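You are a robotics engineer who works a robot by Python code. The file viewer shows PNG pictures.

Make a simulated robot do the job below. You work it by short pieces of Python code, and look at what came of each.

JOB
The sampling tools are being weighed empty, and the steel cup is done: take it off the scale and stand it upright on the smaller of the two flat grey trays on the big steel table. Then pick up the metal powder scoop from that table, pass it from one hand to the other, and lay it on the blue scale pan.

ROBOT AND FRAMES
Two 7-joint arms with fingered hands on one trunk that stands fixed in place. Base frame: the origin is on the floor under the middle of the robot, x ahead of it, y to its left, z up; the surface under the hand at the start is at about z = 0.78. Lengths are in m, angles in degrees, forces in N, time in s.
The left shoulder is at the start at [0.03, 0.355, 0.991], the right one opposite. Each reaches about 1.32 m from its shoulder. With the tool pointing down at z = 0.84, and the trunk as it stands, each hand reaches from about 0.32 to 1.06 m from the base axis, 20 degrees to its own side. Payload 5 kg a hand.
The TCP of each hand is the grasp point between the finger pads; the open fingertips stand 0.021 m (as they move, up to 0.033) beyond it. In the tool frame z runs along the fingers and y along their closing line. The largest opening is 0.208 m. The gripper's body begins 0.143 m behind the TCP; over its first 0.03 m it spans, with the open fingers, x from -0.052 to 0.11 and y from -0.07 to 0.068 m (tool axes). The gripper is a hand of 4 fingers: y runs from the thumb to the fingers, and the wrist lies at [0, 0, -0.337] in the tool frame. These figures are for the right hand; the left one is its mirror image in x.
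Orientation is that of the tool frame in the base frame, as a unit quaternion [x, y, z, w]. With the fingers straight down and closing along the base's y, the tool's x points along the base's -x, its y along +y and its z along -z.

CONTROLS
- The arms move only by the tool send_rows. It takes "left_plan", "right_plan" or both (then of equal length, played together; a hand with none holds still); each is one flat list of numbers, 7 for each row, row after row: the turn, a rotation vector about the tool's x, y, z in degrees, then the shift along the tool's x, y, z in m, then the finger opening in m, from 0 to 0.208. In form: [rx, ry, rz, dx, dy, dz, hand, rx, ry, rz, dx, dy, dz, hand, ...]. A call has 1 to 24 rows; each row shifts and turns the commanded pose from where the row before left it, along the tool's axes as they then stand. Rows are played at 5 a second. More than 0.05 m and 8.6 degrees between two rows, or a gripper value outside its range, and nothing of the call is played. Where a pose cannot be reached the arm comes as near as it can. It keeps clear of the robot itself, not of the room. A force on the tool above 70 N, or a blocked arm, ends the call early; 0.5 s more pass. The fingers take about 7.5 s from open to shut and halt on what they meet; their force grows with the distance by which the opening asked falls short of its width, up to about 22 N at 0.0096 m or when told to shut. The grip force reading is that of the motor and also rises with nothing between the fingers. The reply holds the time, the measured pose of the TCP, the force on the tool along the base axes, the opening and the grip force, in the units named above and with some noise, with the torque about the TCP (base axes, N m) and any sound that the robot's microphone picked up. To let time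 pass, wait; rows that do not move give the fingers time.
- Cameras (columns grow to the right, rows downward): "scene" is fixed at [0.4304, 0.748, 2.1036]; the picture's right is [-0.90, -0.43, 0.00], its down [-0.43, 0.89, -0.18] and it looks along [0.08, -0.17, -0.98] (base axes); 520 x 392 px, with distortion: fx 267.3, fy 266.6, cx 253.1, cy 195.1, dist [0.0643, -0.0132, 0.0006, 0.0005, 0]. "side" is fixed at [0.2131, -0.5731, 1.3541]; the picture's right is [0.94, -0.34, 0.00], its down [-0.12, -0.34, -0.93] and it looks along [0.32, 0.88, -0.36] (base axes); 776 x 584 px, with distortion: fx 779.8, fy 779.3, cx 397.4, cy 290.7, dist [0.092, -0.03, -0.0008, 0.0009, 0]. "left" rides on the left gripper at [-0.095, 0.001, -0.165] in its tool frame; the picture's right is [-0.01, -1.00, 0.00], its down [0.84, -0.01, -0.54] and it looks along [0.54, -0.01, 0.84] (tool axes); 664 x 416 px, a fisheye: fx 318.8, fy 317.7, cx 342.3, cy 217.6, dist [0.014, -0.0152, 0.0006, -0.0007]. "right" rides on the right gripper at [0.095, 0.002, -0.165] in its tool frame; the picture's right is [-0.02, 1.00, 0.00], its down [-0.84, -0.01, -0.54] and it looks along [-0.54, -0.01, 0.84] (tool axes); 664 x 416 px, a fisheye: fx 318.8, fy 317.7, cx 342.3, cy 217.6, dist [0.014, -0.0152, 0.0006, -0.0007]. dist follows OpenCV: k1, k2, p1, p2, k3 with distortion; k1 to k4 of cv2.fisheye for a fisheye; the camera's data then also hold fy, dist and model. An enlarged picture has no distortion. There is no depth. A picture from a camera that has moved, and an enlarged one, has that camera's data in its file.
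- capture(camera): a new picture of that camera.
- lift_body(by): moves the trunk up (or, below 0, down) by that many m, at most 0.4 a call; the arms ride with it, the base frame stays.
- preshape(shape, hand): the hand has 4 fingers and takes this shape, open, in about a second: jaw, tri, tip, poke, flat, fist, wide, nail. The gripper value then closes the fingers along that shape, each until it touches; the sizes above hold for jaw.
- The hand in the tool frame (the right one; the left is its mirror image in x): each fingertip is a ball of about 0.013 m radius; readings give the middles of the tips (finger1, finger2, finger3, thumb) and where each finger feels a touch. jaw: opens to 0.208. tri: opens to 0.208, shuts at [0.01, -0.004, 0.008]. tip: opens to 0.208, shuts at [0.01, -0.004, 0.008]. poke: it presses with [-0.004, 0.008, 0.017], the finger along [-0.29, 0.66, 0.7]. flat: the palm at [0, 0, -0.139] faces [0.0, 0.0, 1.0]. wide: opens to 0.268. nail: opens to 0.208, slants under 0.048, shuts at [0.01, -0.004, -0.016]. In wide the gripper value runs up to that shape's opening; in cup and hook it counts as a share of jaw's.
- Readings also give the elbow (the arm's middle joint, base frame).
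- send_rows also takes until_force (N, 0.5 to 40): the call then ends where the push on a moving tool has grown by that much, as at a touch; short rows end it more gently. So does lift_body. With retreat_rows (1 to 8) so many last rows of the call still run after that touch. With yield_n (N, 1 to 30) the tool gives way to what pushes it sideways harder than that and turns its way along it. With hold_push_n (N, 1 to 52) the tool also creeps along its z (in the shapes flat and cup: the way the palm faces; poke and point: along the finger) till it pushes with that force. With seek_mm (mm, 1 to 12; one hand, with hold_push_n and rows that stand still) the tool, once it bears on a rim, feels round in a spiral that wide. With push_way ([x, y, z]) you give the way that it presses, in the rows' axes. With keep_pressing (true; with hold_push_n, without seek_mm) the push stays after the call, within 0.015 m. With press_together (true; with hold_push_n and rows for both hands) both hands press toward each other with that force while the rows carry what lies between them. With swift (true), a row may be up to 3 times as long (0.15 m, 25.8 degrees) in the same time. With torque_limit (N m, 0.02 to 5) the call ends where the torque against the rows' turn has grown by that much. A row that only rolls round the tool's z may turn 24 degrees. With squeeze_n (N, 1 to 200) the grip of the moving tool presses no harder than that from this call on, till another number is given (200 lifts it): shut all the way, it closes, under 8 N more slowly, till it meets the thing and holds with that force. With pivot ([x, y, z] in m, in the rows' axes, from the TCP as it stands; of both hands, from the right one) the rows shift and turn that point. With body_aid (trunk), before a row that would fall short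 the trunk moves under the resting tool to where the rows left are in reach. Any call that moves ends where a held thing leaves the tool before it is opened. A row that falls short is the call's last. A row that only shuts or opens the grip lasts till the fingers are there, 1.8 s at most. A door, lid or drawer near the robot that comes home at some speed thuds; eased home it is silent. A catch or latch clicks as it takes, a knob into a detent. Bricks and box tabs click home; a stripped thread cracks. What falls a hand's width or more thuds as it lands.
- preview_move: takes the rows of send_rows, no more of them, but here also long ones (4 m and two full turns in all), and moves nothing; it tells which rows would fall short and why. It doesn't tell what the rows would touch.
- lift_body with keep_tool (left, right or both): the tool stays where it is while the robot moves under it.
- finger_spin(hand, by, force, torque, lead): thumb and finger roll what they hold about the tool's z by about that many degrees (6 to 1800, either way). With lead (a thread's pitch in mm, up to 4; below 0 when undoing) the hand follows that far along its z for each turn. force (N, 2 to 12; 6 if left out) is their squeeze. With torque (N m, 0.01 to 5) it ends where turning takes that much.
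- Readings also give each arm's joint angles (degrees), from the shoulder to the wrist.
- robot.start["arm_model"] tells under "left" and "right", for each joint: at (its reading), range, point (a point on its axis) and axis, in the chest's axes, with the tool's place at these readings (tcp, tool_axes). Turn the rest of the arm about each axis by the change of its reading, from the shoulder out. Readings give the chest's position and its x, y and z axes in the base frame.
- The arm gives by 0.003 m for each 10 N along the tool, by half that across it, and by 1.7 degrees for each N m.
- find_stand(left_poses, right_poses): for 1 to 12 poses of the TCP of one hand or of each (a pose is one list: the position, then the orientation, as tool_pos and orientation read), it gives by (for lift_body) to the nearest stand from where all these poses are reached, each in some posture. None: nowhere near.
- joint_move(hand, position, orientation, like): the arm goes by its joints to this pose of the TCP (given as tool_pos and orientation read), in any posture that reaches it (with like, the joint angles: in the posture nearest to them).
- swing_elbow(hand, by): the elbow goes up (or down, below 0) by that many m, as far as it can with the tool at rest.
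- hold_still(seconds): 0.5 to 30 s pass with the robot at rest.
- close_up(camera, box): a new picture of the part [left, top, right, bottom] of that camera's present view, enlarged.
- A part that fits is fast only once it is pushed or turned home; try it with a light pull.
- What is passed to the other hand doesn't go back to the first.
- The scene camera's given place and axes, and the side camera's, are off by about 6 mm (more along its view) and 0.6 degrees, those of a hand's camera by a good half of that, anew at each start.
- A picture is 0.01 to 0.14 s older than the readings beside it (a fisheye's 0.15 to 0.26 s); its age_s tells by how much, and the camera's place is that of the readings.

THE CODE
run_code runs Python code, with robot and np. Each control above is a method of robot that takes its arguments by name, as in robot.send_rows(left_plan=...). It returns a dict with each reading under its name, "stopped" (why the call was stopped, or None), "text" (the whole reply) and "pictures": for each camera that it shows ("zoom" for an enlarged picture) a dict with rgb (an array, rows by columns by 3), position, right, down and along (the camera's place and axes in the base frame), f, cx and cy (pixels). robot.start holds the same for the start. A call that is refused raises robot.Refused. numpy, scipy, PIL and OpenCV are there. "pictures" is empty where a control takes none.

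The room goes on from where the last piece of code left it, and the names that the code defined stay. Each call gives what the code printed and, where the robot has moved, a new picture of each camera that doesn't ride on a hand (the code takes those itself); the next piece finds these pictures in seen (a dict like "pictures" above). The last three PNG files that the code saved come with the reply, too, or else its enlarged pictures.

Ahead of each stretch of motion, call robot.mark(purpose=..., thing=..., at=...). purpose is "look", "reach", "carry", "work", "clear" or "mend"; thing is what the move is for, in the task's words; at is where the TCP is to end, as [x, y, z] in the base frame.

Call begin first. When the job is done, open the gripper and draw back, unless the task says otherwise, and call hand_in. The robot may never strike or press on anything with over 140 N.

Request:
begin()

```text
The code runs in /workdir/runs/start0.
time_s: 0.0
left_tool_pos: [0.5614, 0.6457, 1.11]
left_orientation: [-0.217, 0.976, 0.0, 0.0]
left_force: [-0.8, -0.6, 0.1]
left_moment: [0.01, -0.05, 0.0]
left_grip_width: 0.2079
left_finger_force: 0.0
left_shape: jaw
left_fingertips: [[-0.0288, 0.1171, 0.0079], [0.0294, 0.1174, 0.0081], [0.0285, -0.1166, 0.0078], [-0.0294, -0.1171, 0.008]]
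left_joint angles: [-5.6, 131.4, 23.5, 87.8, -48.6, 101.3, -51.1]
left_elbow: [0.1104, 0.7276, 1.3316]
right_tool_pos: [0.6758, -0.0008, 1.0595]
right_orientation: [-0.217, 0.976, 0.0, 0.0]
right_force: [-0.6, 0.4, 0.0]
right_moment: [0.01, 0.01, 0.03]
right_grip_width: 0.2075
right_finger_force: 0.0
right_shape: jaw
right_fingertips: [[0.0289, 0.1161, 0.009], [-0.0289, 0.1154, 0.0088], [-0.0298, -0.1155, 0.009], [0.0283, -0.1172, 0.0081]]
right_joint angles: [116.4, 8.1, -77.1, 71.1, -71.1, 112.2, 134.4]
right_elbow: [0.4915, -0.3911, 1.2084]
trunk travel left (down, up): [-0.369, 0.252]
chest position: [0.0088, 0.0005, 0.9909]
chest axes: [[0.9993, 0.0, -0.0387], [0.0, 1.0, 0.0], [0.0387, 0.0, 0.9993]]
at 0 s; pictures: scene, side
```

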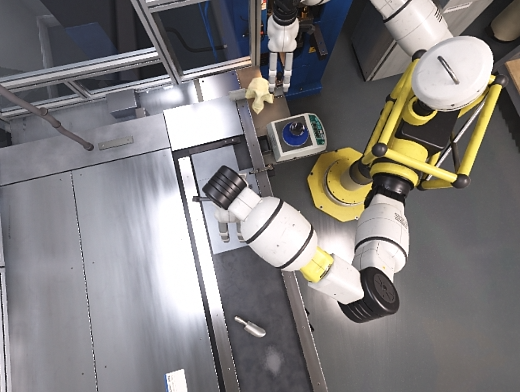

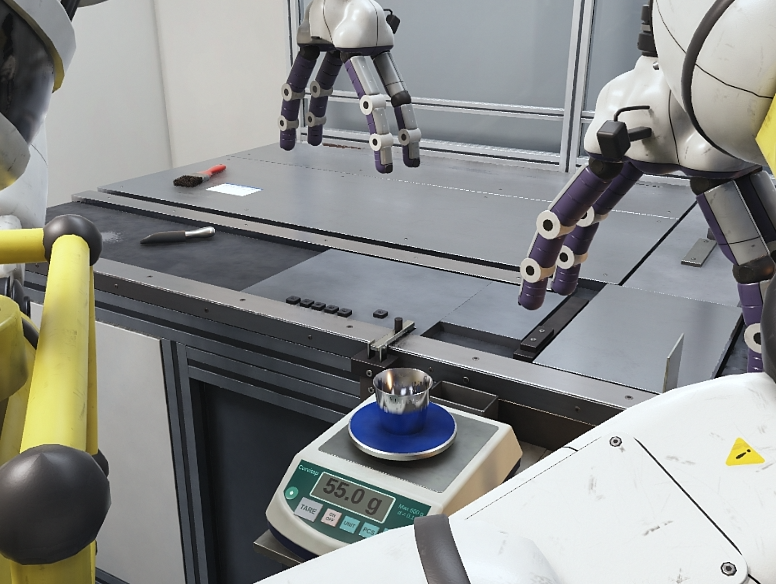

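```python
from PIL import Image
import cv2, json
print(robot.start.keys())
print(json.dumps(robot.start['arm_model'],default=str))
for k,v in robot.start['pictures'].items():
    print(k,{a:b for a,b in v.items() if a!='rgb'})
def save(p,name,s=1):
    im=Image.fromarray(np.asarray(p['rgb']).astype('uint8'))
    if s!=1: im=im.resize((int(im.width*s),int(im.height*s)),Image.LANCZOS)
    im.save(name)
save(robot.start['pictures']['scene'],'scene0.png',2.5)
L0=robot.capture(camera='left');R0=robot.capture(camera='right')
print(L0['text'])
save(L0['pictures']['left'],'l0.png',1.6);save(R0['pictures']['right'],'r0.png',1.6)
```

```text
dict_keys(['stopped', 'text', 'time_s', 'left_tool_pos', 'left_orientation', 'left_force', 'left_moment', 'left_grip_width', 'left_finger_force', 'left_shape', 'left_fingertips', 'left_joint angles', 'left_elbow', 'right_tool_pos', 'right_orientation', 'right_force', 'right_moment', 'right_grip_width', 'right_finger_force', 'right_shape', 'right_fingertips', 'right_joint angles', 'right_elbow', 'trunk travel left (down, up)', 'chest position', 'chest axes', 'pictures', 'arm_model'])
{"left": {"at": [-5.64, 131.4, 23.47, 87.8, -48.64, 101.27, -51.1], "range": [[-66.0, 170.0], [-23.0, 147.0], [-147.0, 147.0], [2.0, 144.0], [-164.0, 164.0], [-115.0, 115.0], [-172.0, 172.0]], "point": [[0.02, 0.2686, 0.0], [0.02, 0.3553, 0.0], [0.03, 0.47, 0.1006], [0.0882, 0.7278, 0.3431], [0.2314, 0.7207, 0.4022], [0.5333, 0.6457, 0.4765], [0.5354, 0.6457, 0.4215]], "axis": [[0.0, -1.0, 0.0], [0.9952, 0.0, -0.0983], [-0.065, -0.7501, -0.6582], [0.3288, 0.6066, -0.7238], [-0.944, 0.2344, -0.2323], [0.2389, 0.971, 0.0094], [-0.0388, -0.0001, 0.9992]], "slides": [false, false, false, false, false, false, false], "tcp": [0.5464, 0.6458, 0.1396], "tool_axes": [[-0.9051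, -0.4237, -0.0352], [-0.4234, 0.9058, -0.0163], [0.0388, 0.0001, -0.9992]]}, "right": {"at": [116.43, 8.14, -77.06, 71.14, -71.1, 112.21, 134.44], "range": [[-66.0, 170.0], [-23.0, 147.0], [-147.0, 147.0], [2.0, 144.0], [-164.0, 164.0], [-115.0, 115.0], [-172.0, 172.0]], "point": [[0.02, -0.2686, 0.0], [0.02, -0.3553, 0.0], [0.1556, -0.377, 0.0674], [0.4727, -0.3916, 0.2342], [0.5501, -0.2776, 0.3053], [0.649, -0.0002, 0.4301], [0.6511, -0.0002, 0.3752]], "axis": [[0.0, -1.0, 0.0], [0.445, 0.0, -0.8955], [0.8865, -0.1416, 0.4405], [-0.4621, -0.2216, 0.8587], [0.3092, 0.8672, 0.3902], [-0.9361, 0.35, -0.0362], [0.0386, 0.0, -0.9993]], "slides": [false, false, false, false, false, false, false], "tcp": [0.662, -0.0003, 0.0932], "tool_axes": [[-0.9051, -0.4237, -0.0349], [-0.4234, 0.9058, -0.0164], [0.0386, 0.0, -0.9993]]}}
scene {'position': array([0.4304, 0.748 , 2.1036]), 'right': array([-0.901 , -0.4338,  0.    ]), 'down': array([-0.4264,  0.8855, -0.1846]), 'along': array([ 0.0801, -0.1663, -0.9828]), 'f': 267.3, 'cx': 253.1, 'cy': 195.1, 'fy': 266.6, 'dist': array([ 0.0643, -0.0132,  0.0006,  0.0005,  0.    ]), 'model': 'radial', 'age_s': 0.092}
right {'position': array([ 0.5883, -0.0376,  1.224 ]), 'right': array([-4.109e-01,  9.117e-01,  5.000e-04]), 'down': array([0.768 , 0.3459, 0.539 ]), 'along': array([ 0.4912,  0.2218, -0.8424]), 'f': 318.8, 'cx': 342.3, 'cy': 217.6, 'fy': 317.7, 'dist': array([ 0.014 , -0.0152,  0.0006, -0.0007]), 'model': 'fisheye', 'age_s': 0.221}
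left {'position': array([0.6477, 0.6865, 1.2728]), 'right': array([ 4.379e-01, -8.990e-01, -3.000e-04]), 'down': array([-0.7577, -0.3693,  0.5381]), 'along': array([-0.4838, -0.2355, -0.8429]), 'f': 318.8, 'cx': 342.3, 'cy': 217.6, 'fy': 317.7, 'dist': array([ 0.014 , -0.0152,  0.0006, -0.0007]), 'model': 'fisheye', 'age_s': 0.172}
side {'position': array([ 0.2131, -0.5731,  1.3541]), 'right': array([ 0.9409, -0.3386,  0.    ]), 'down': array([-0.1232, -0.3424, -0.9314]), 'along': array([ 0.3154,  0.8764, -0.3639]), 'f': 779.8, 'cx': 397.4, 'cy': 290.7, 'fy': 779.3, 'dist': array([ 0.092 , -0.03  , -0.0008,  0.0009,  0.    ]), 'model': 'radial', 'age_s': 0.073}
taken
at 0 s; pictures: scene0.png, l0.png, r0.png
```

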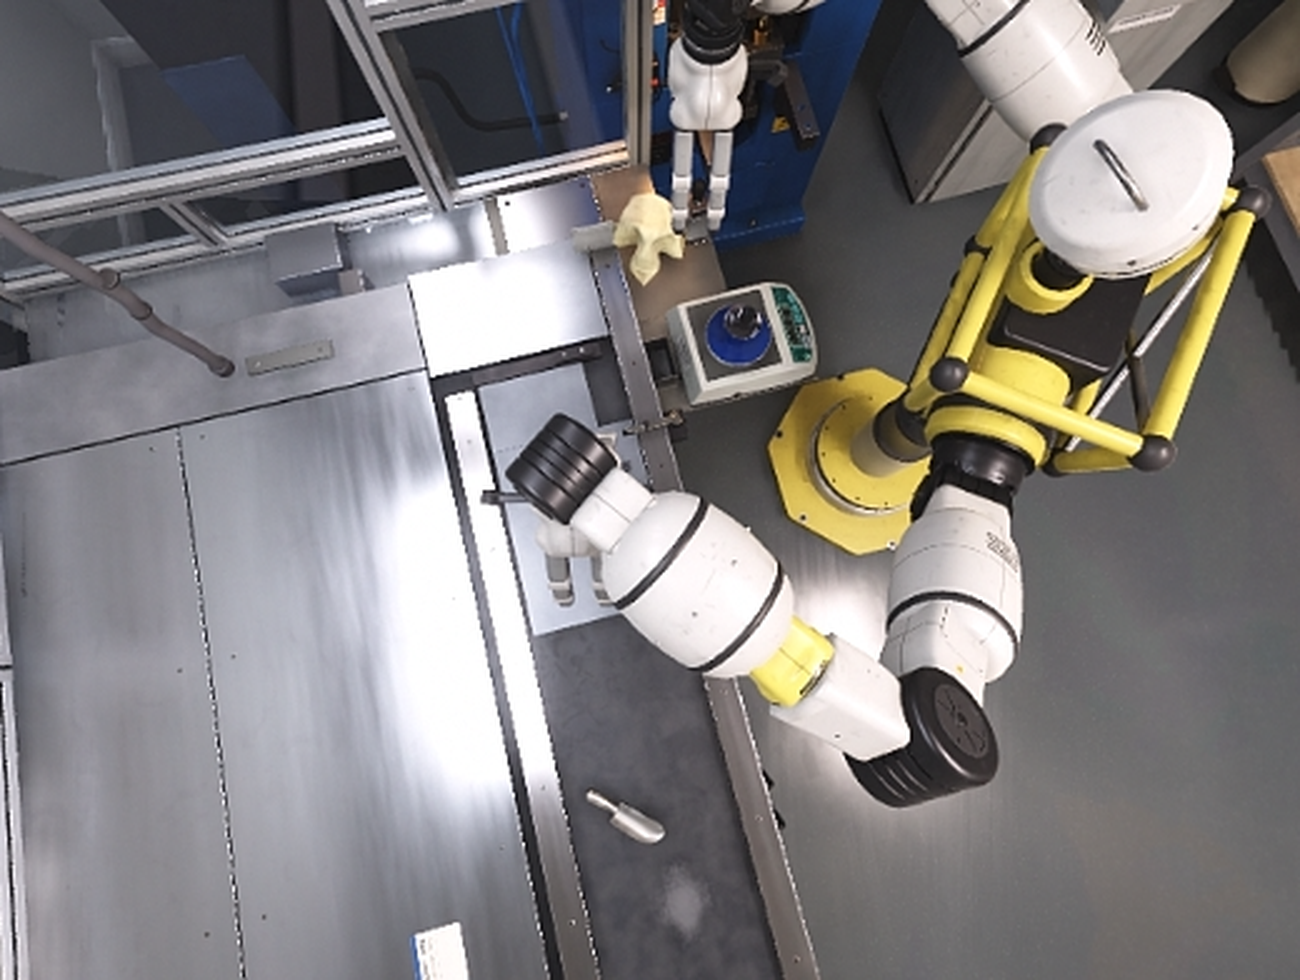

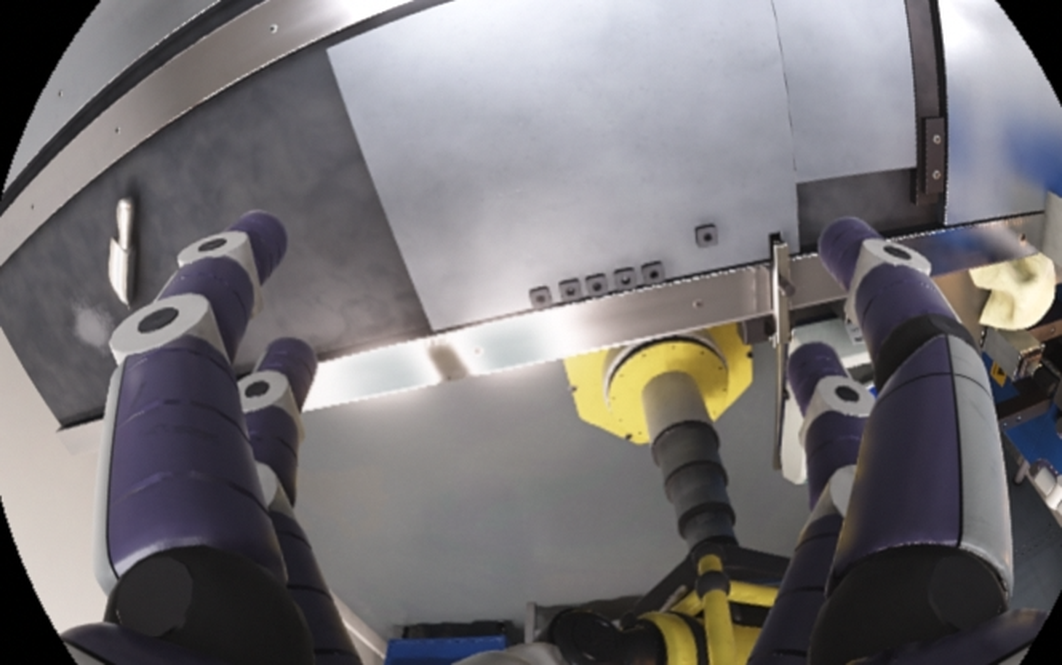

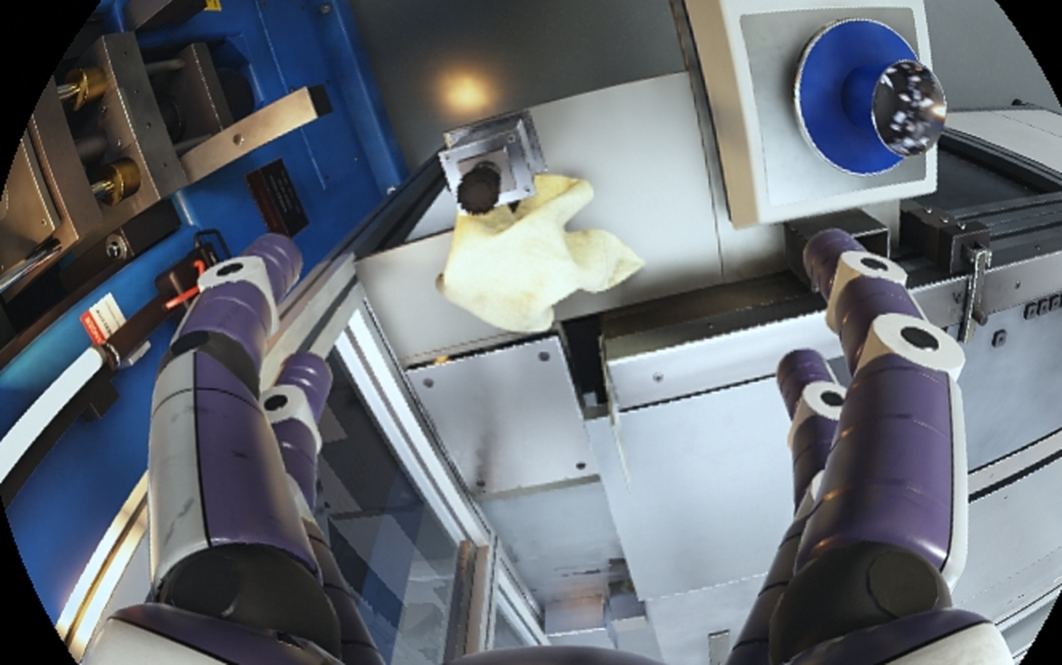

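```python
from scipy.spatial.transform import Rotation as Rot, Slerp
def ray(p,u,v):
    fy=p.get('fy',p['f'])
    K=np.array([[p['f'],0,p['cx']],[0,fy,p['cy']],[0,0,1.]])
    pt=np.array([[[u,v]]],float)
    m=p.get('model')
    if m=='fisheye': xy=cv2.fisheye.undistortPoints(pt,K,np.array(p['dist'],float))[0,0]
    elif p.get('dist') is not None: xy=cv2.undistortPoints(pt,K,np.array(p['dist'],float))[0,0]
    else: xy=np.array([(u-p['cx'])/p['f'],(v-p['cy'])/fy])
    d=xy[0]*np.array(p['right'])+xy[1]*np.array(p['down'])+np.array(p['along'])
    return np.array(p['position'],float),d/np.linalg.norm(d)
def onz(p,u,v,z):
    o,d=ray(p,u,v); return o+d*(z-o[2])/d[2]
def proj(p,X):
    X=np.atleast_2d(np.array(X,float))-np.array(p['position'])
    c=np.stack([X@np.array(p['right']),X@np.array(p['down']),X@np.array(p['along'])],1)
    fy=p.get('fy',p['f'])
    K=np.array([[p['f'],0,p['cx']],[0,fy,p['cy']],[0,0,1.]])
    if p.get('model')=='fisheye':
        return cv2.fisheye.projectPoints(c[None],np.zeros(3),np.zeros(3),K,np.array(p['dist'],float))[0][0]
    d=np.array(p['dist'],float) if p.get('dist') is not None else np.zeros(5)
    return cv2.projectPoints(c,np.zeros(3),np.zeros(3),K,d)[0][:,0]
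def tri(*obs):
    A=np.zeros((3,3));b=np.zeros(3);rs=[]
    for p,u,v in obs:
        o,d=ray(p,u,v);M=np.eye(3)-np.outer(d,d);A+=M;b+=M@o;rs.append((o,M))
    X=np.linalg.solve(A,b)
    return X,[round(float(np.linalg.norm(M@(X-o))),4) for o,M in rs]
np.set_printoptions(precision=4,suppress=True,linewidth=160)
def zoom(cam,box,name=None):
    r=robot.close_up(camera=cam,box=box);p=r['pictures']['zoom']
    if name: save(p,name)
    print(name,p['rgb'].shape,{a:b for a,b in p.items() if a!='rgb'})
    return p
SC=robot.start['pictures']['scene'];SD=robot.start['pictures']['side'];l0=L0['pictures']['left'];r0=R0['pictures']['right']
z1=zoom('side',[230,200,690,420],'z1.png')
z2=zoom('scene',[150,70,340,270],'z2.png')
z3=zoom('side',[320,340,490,480],'z3.png')
```

```text
z1.png (584, 776, 3) {'position': array([ 0.2131, -0.5731,  1.3541]), 'right': array([ 0.9409, -0.3386,  0.    ]), 'down': array([-0.1232, -0.3424, -0.9314]), 'along': array([ 0.3154,  0.8764, -0.3639]), 'f': 1328.0, 'cx': 284.0, 'cy': 259.0, 'age_s': 0.073}
z2.png (392, 520, 3) {'position': array([0.4304, 0.748 , 2.1036]), 'right': array([-0.901 , -0.4338,  0.    ]), 'down': array([-0.4264,  0.8855, -0.1846]), 'along': array([ 0.0801, -0.1663, -0.9828]), 'f': 527.1, 'cx': 275.6, 'cy': 244.3, 'age_s': 0.092}
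z3.png (584, 776, 3) {'position': array([ 0.2131, -0.5731,  1.3541]), 'right': array([ 0.9409, -0.3386,  0.    ]), 'down': array([-0.1232, -0.3424, -0.9314]), 'along': array([ 0.3154,  0.8764, -0.3639]), 'f': 3266.6, 'cx': 356.3, 'cy': -206.3, 'age_s': 0.073}
at 0 s; pictures: z1.png, z2.png, z3.png
```

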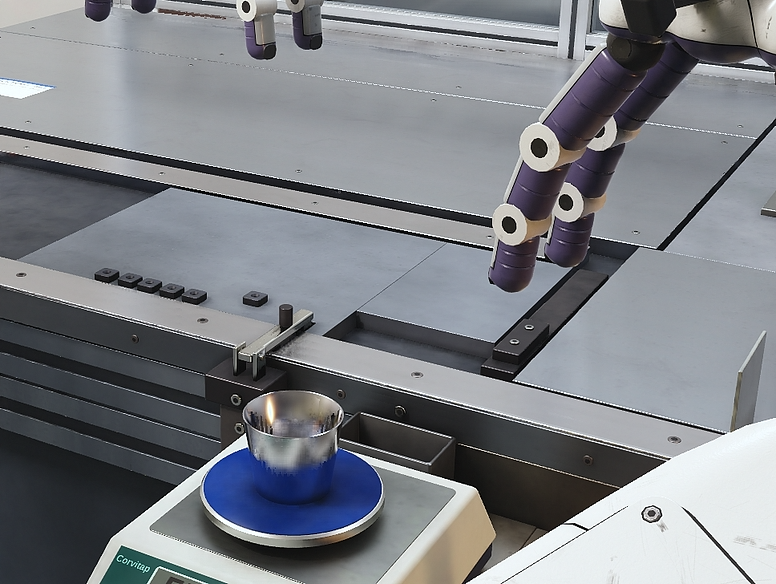

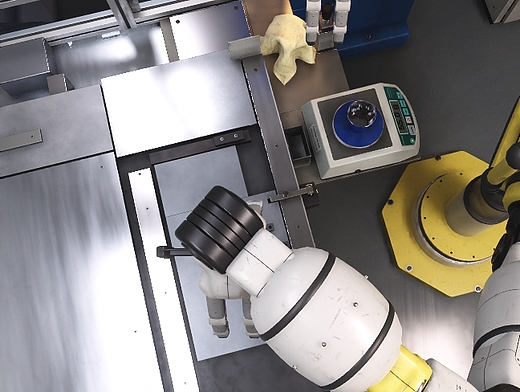

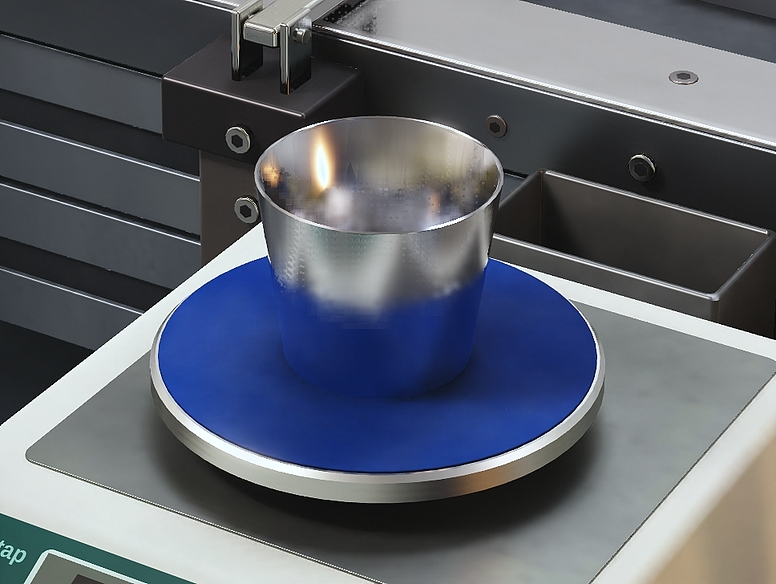

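```python
z4=zoom('right',[470,0,620,130],'z4.png')
z5=zoom('scene',[262,105,332,165],'z5.png')
z6=zoom('left',[440,0,664,180],'z6.png')
```

```text
z4.png (664, 664, 3) {'position': array([ 0.5883, -0.0376,  1.224 ]), 'right': array([-0.4109,  0.9117,  0.0005]), 'down': array([0.768 , 0.3459, 0.539 ]), 'along': array([ 0.4912,  0.2218, -0.8424]), 'f': 567.0, 'cx': -246.4, 'cy': 774.4, 'age_s': 0.221}
z5.png (392, 520, 3) {'position': array([0.4304, 0.748 , 2.1036]), 'right': array([-0.901 , -0.4338,  0.    ]), 'down': array([-0.4264,  0.8855, -0.1846]), 'along': array([ 0.0801, -0.1663, -0.9828]), 'f': 1752.8, 'cx': -26.0, 'cy': 588.4, 'age_s': 0.092}
z6.png (664, 664, 3) {'position': array([0.6477, 0.6865, 1.2728]), 'right': array([ 0.4379, -0.899 , -0.0003]), 'down': array([-0.7577, -0.3693,  0.5381]), 'along': array([-0.4838, -0.2355, -0.8429]), 'f': 328.4, 'cx': -40.3, 'cy': 704.0, 'age_s': 0.172}
at 0 s; pictures: z4.png, z5.png, z6.png
```

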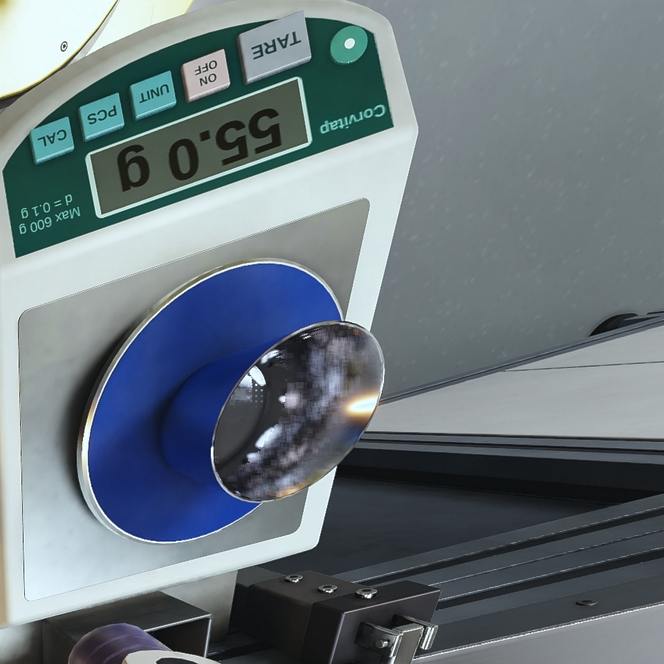

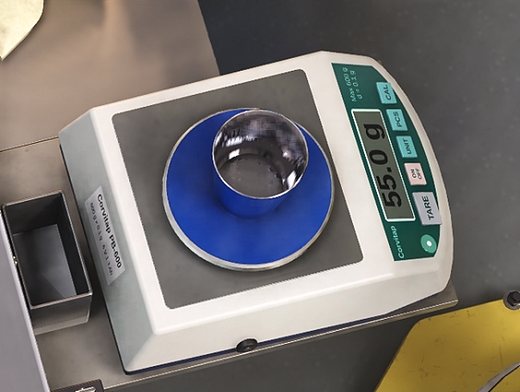

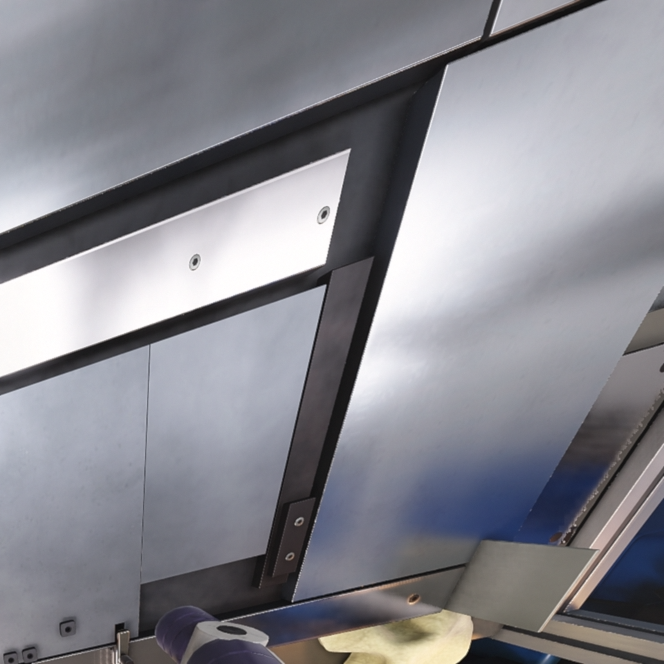

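```python
z7=zoom('side',[115,190,245,285],'z7.png')
z8=zoom('scene',[215,297,290,357],'z8.png')
z9=zoom('left',[25,110,135,205],'z9.png')
```

```text
z7.png (584, 776, 3) {'position': array([ 0.2131, -0.5731,  1.3541]), 'right': array([ 0.9409, -0.3386,  0.    ]), 'down': array([-0.1232, -0.3424, -0.9314]), 'along': array([ 0.3154,  0.8764, -0.3639]), 'f': 4734.9, 'cx': 1697.2, 'cy': 613.0, 'age_s': 0.073}
z8.png (392, 520, 3) {'position': array([0.4304, 0.748 , 2.1036]), 'right': array([-0.901 , -0.4338,  0.    ]), 'down': array([-0.4264,  0.8855, -0.1846]), 'along': array([ 0.0801, -0.1663, -0.9828]), 'f': 1812.6, 'cx': 264.2, 'cy': -685.6, 'age_s': 0.092}
z9.png (664, 664, 3) {'position': array([0.6477, 0.6865, 1.2728]), 'right': array([ 0.4379, -0.899 , -0.0003]), 'down': array([-0.7577, -0.3693,  0.5381]), 'along': array([-0.4838, -0.2355, -0.8429]), 'f': 728.2, 'cx': 1215.6, 'cy': 555.5, 'age_s': 0.172}
at 0 s; pictures: z7.png, z8.png, z9.png
```

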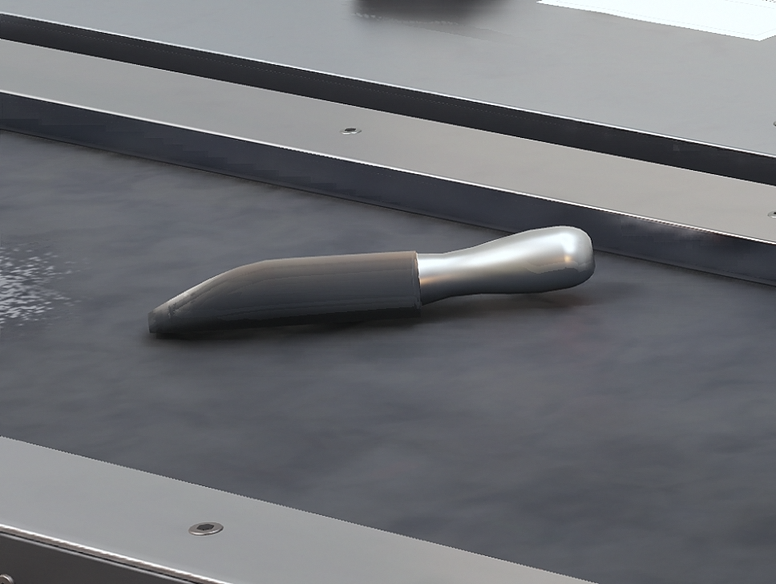

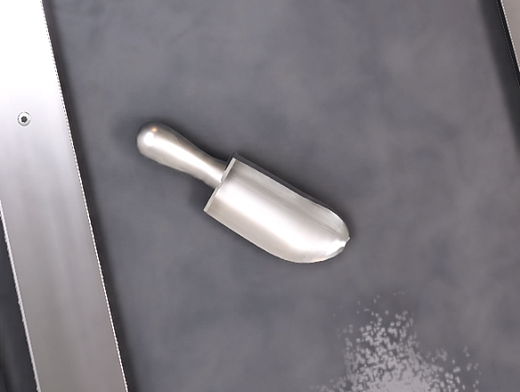

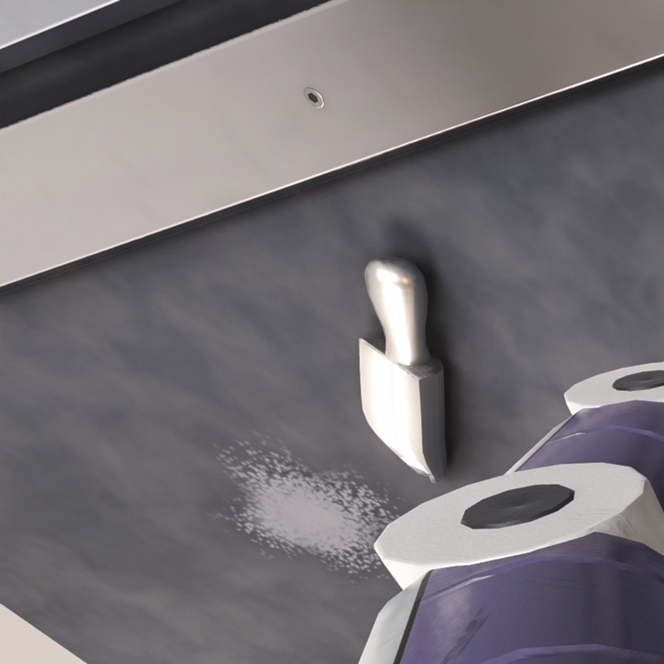

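```python
from scipy.optimize import least_squares
def fitcircle(obs,x0):
    def res(x):
        r=[]
        for p,pts in obs:
            for u,v in pts:
                P=onz(p,u,v,x[2]); r.append(np.hypot(P[0]-x[0],P[1]-x[1])-x[3])
        return r
    s=least_squares(res,x0); return s.x,np.abs(s.fun).max()
rim3=[(254,173),(503,173),(379,115),(379,234),(300,220),(460,220)]
rim4=[(211,450),(384,370),(335,321),(260,502),(250,369),(346,456)]
rim5=[(213,153),(309,153),(260,110),(261,198)]
pan3=[(159,354),(597,358),(378,472),(250,450),(520,445),(220,276)]
pan4=[(88,455),(160,542),(265,262),(340,310),(158,309)]
pan5=[(167,185),(331,190),(248,264),(190,132)]
print('rim',fitcircle([(z3,rim3),(z4,rim4),(z5,rim5)],[.45,.15,.88,.03]))
print('rim',fitcircle([(z3,rim3),(z4,rim4)],[.45,.15,.88,.03]))
print('rim',fitcircle([(z3,rim3),(z5,rim5)],[.45,.15,.88,.03]))
print('pan',fitcircle([(z3,pan3),(z4,pan4),(z5,pan5)],[.45,.15,.84,.06]))
print('pan',fitcircle([(z3,pan3),(z4,pan4)],[.45,.15,.84,.06]))
print('pan',fitcircle([(z3,pan3),(z5,pan5)],[.45,.15,.84,.06]))
print('tray corners')
print(tri((z1,357,311),(z6,141,583)))
print(tri((z1,446,243),(z6,149,345),(z2,166,216)))
print(tri((z6,326,286),(z2,155,167)))
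print(tri((z6,266,553),(z2,236,146)))
print('big',tri((z1,170,188),(l0,327/1.6,49/1.6),(z2,197,361)))
print('nut',tri((z1,255,295),(z6,68,627)))
print('screws',tri((z1,514,341),(z6,289,556),(z2,236,136)),tri((z1,529,326),(z6,299,521),(z2,221,139)))
print('scoop tip',tri((z7,150,322),(z8,349,238),(z9,435,481)))
print('scoop end',tri((z7,594,255),(z8,139,131),(z9,390,262)))
print('scoop knob',tri((z7,562,258),(z8,155,141),(z9,394,285)))
print('scoop neck',tri((z7,420,277),(z8,219,176),(z9,406,360)))
print('corner',tri((z7,416,251),(z8,234,157),(z9,419,378)),tri((z8,204,210),(z9,360,338)))
print('screw',tri((z7,350,131),(z8,24,119),(z9,314,97)))
```

```text
rim (array([0.4878, 0.1777, 0.9301, 0.0342]), np.float64(0.009501557739102773))
rim (array([0.4918, 0.1831, 0.9264, 0.0343]), np.float64(0.0007788880669255815))
rim (array([0.4843, 0.1749, 0.9317, 0.0343]), np.float64(0.004872641738432784))
pan (array([0.4868, 0.1784, 0.8726, 0.0604]), np.float64(0.009868957533073562))
pan (array([0.4914, 0.1831, 0.87  , 0.0621]), np.float64(0.0009035657225443527))
pan (array([0.4831, 0.174 , 0.8755, 0.0605]), np.float64(0.005609891053724232))
tray corners
(array([0.6586, 0.4557, 0.8665]), [0.0038, 0.0038])
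(array([0.8088, 0.5887, 0.8666]), [0.0017, 0.0077, 0.009])
(array([0.8648, 0.5082, 0.924 ]), [0.005, 0.005])
(array([0.7352, 0.3614, 0.8784]), [0.0109, 0.0109])
big (array([0.5845, 0.859 , 0.8639]), [0.0041, 0.0075, 0.0093])
nut (array([0.577 , 0.5046, 0.8739]), [0.0044, 0.0044])
screws (array([0.7473, 0.3344, 0.8746]), [0.0018, 0.009, 0.0106]) (array([0.7753, 0.3574, 0.8752]), [0.0016, 0.0081, 0.0091])
scoop tip (array([0.232 , 1.0514, 0.8557]), [0.0073, 0.0097, 0.0077])
scoop end (array([0.3819, 1.0511, 0.865 ]), [0.0067, 0.0095, 0.0057])
scoop knob (array([0.37  , 1.0511, 0.8652]), [0.0074, 0.0097, 0.0057])
scoop neck (array([0.3227, 1.0527, 0.8625]), [0.0067, 0.0087, 0.0063])
corner (array([0.3215, 1.036 , 0.8757]), [0.0069, 0.0098, 0.0077]) (array([0.3137, 1.0857, 0.8406]), [0.0024, 0.0024])
screw (array([0.4025, 1.0849, 0.8792]), [0.0949, 0.0408, 0.0566])
at 0 s; pictures: none, as the robot has not moved
```

```python
from PIL import ImageDraw
def topview(p,z,xr,yr,res=0.001,grid=0.1):
    xs=np.arange(xr[1],xr[0],-res);ys=np.arange(yr[1],yr[0],-res)
    X,Y=np.meshgrid(xs,ys,indexing='ij')
    P=np.stack([X.ravel(),Y.ravel(),np.full(X.size,z)],1)
    uv=proj(p,P).reshape(X.shape+(2,)).astype('float32')
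    im=cv2.remap(np.asarray(p['rgb']).astype('uint8'),uv[...,0],uv[...,1],cv2.INTER_CUBIC)
    im=Image.fromarray(im);d=ImageDraw.Draw(im,'RGBA')
    if grid:
        for x in np.arange(np.ceil(xr[0]/grid)*grid,xr[1],grid):
            r=(xr[1]-x)/res;d.line([(0,r),(im.width,r)],fill=(255,0,0,90));d.text((2,r),'x%.2f'%x,fill=(255,255,0))
        for y in np.arange(np.ceil(yr[0]/grid)*grid,yr[1],grid):
            c=(yr[1]-y)/res;d.line([(c,0),(c,im.height)],fill=(255,0,0,90));d.text((c,2),'y%.2f'%y,fill=(255,255,0))
    return im
topview(SC,0.866,(-0.3,1.4),(-0.5,1.5),0.0018).save('t1.png')
za=zoom('side',[250,40,450,190],'za.png')
zb=zoom('side',[490,190,690,370],'zb.png')
```

```text
za.png (584, 776, 3) {'position': array([ 0.2131, -0.5731,  1.3541]), 'right': array([ 0.9409, -0.3386,  0.    ]), 'down': array([-0.1232, -0.3424, -0.9314]), 'along': array([ 0.3154,  0.8764, -0.3639]), 'f': 3037.1, 'cx': 571.6, 'cy': 970.7, 'age_s': 0.073}
zb.png (584, 776, 3) {'position': array([ 0.2131, -0.5731,  1.3541]), 'right': array([ 0.9409, -0.3386,  0.    ]), 'down': array([-0.1232, -0.3424, -0.9314]), 'along': array([ 0.3154,  0.8764, -0.3639]), 'f': 2534.8, 'cx': -231.5, 'cy': 326.3, 'age_s': 0.073}
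at 0 s; pictures: t1.png, za.png, zb.png
```

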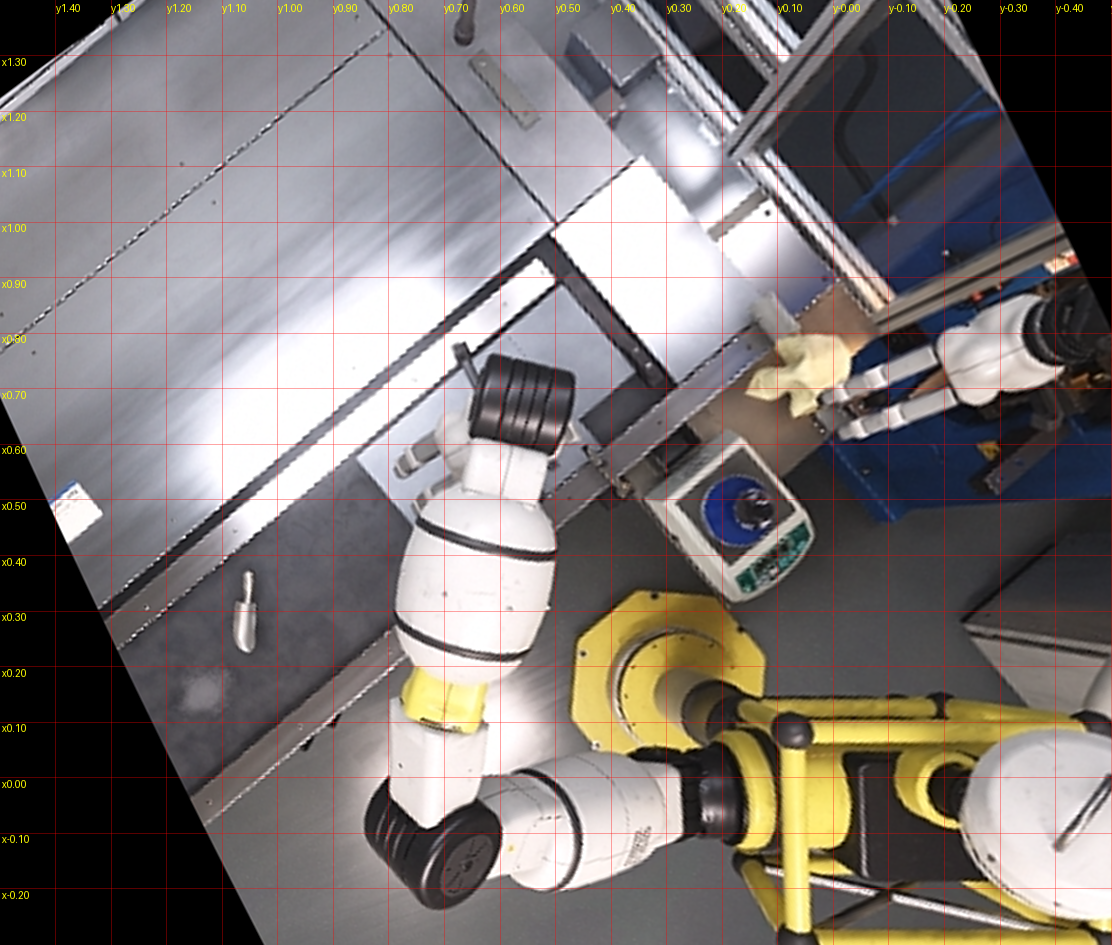

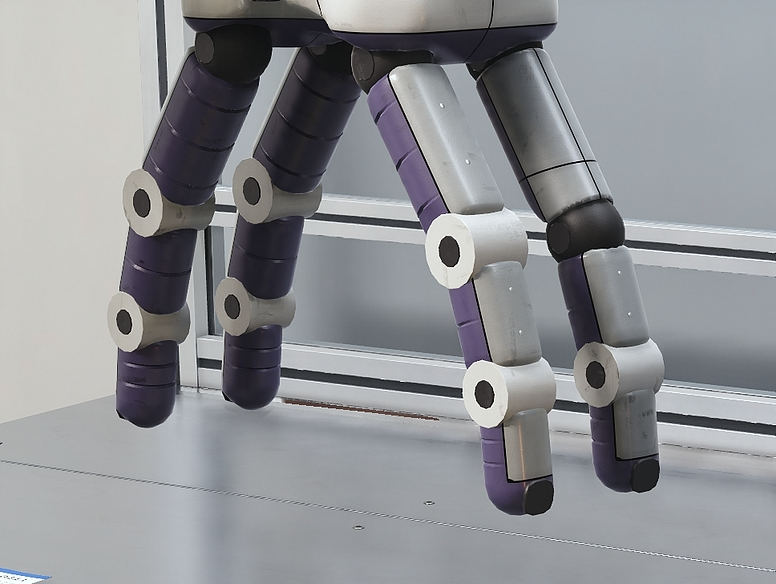

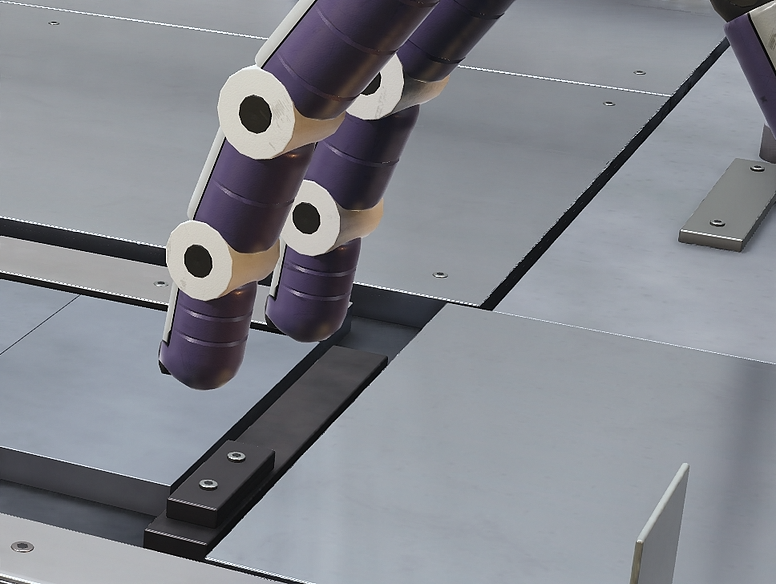

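```python
zc=zoom('right',[560,110,664,260],'zc.png')
zd=zoom('left',[320,110,520,240],'zd.png')
ze=zoom('side',[275,270,495,400],'ze.png')
```

```text
zc.png (664, 664, 3) {'position': array([ 0.5883, -0.0376,  1.224 ]), 'right': array([-0.4109,  0.9117,  0.0005]), 'down': array([0.768 , 0.3459, 0.539 ]), 'along': array([ 0.4912,  0.2218, -0.8424]), 'f': 726.4, 'cx': -590.8, 'cy': 464.7, 'age_s': 0.221}
zd.png (664, 664, 3) {'position': array([0.6477, 0.6865, 1.2728]), 'right': array([ 0.4379, -0.899 , -0.0003]), 'down': array([-0.7577, -0.3693,  0.5381]), 'along': array([-0.4838, -0.2355, -0.8429]), 'f': 919.1, 'cx': 66.8, 'cy': 477.2, 'age_s': 0.172}
ze.png (584, 776, 3) {'position': array([ 0.2131, -0.5731,  1.3541]), 'right': array([ 0.9409, -0.3386,  0.    ]), 'down': array([-0.1232, -0.3424, -0.9314]), 'along': array([ 0.3154,  0.8764, -0.3639]), 'f': 2756.6, 'cx': 431.6, 'cy': 135.2, 'age_s': 0.073}
at 0 s; pictures: zc.png, zd.png, ze.png
```

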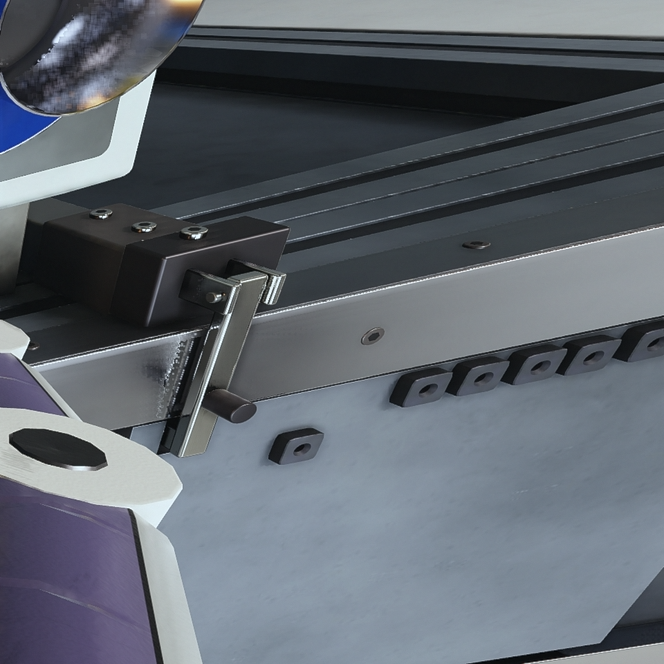

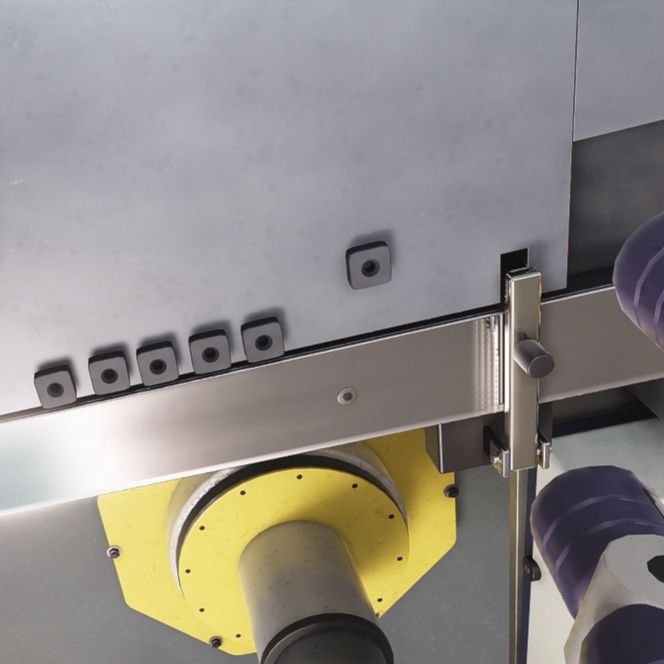

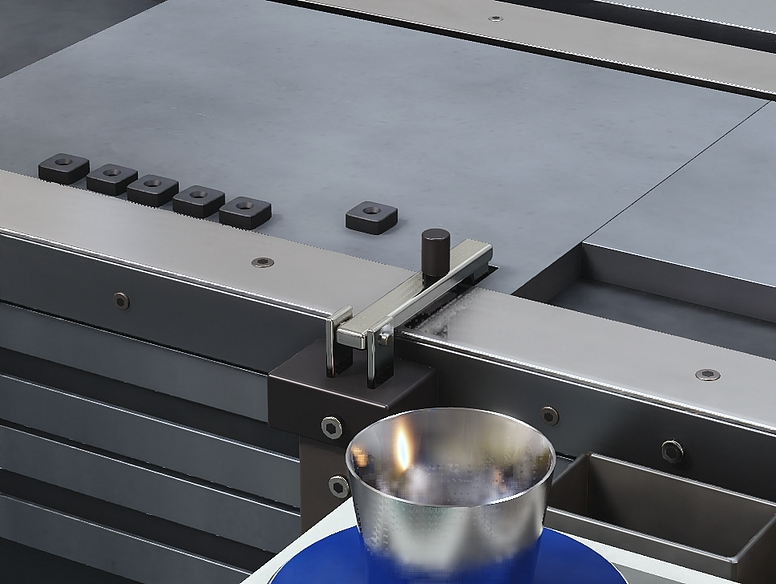

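```python
zf=zoom('right',[340,180,520,400],'zf.png')
zg=zoom('scene',[205,85,300,185]);save(zg,'zg.png',2)
zh=zoom('scene',[160,125,250,200]);save(zh,'zh.png',2)
```

```text
zf.png (664, 664, 3) {'position': array([ 0.5883, -0.0376,  1.224 ]), 'right': array([-0.4109,  0.9117,  0.0005]), 'down': array([0.768 , 0.3459, 0.539 ]), 'along': array([ 0.4912,  0.2218, -0.8424]), 'f': 764.5, 'cx': 61.8, 'cy': 101.3, 'age_s': 0.221}
None (392, 520, 3) {'position': array([0.4304, 0.748 , 2.1036]), 'right': array([-0.901 , -0.4338,  0.    ]), 'down': array([-0.4264,  0.8855, -0.1846]), 'along': array([ 0.0801, -0.1663, -0.9828]), 'f': 1054.5, 'cx': 262.2, 'cy': 431.3, 'age_s': 0.092}
None (392, 520, 3) {'position': array([0.4304, 0.748 , 2.1036]), 'right': array([-0.901 , -0.4338,  0.    ]), 'down': array([-0.4264,  0.8855, -0.1846]), 'along': array([ 0.0801, -0.1663, -0.9828]), 'f': 1397.1, 'cx': 509.6, 'cy': 366.0, 'age_s': 0.092}
at 0 s; pictures: zf.png, zg.png, zh.png
```

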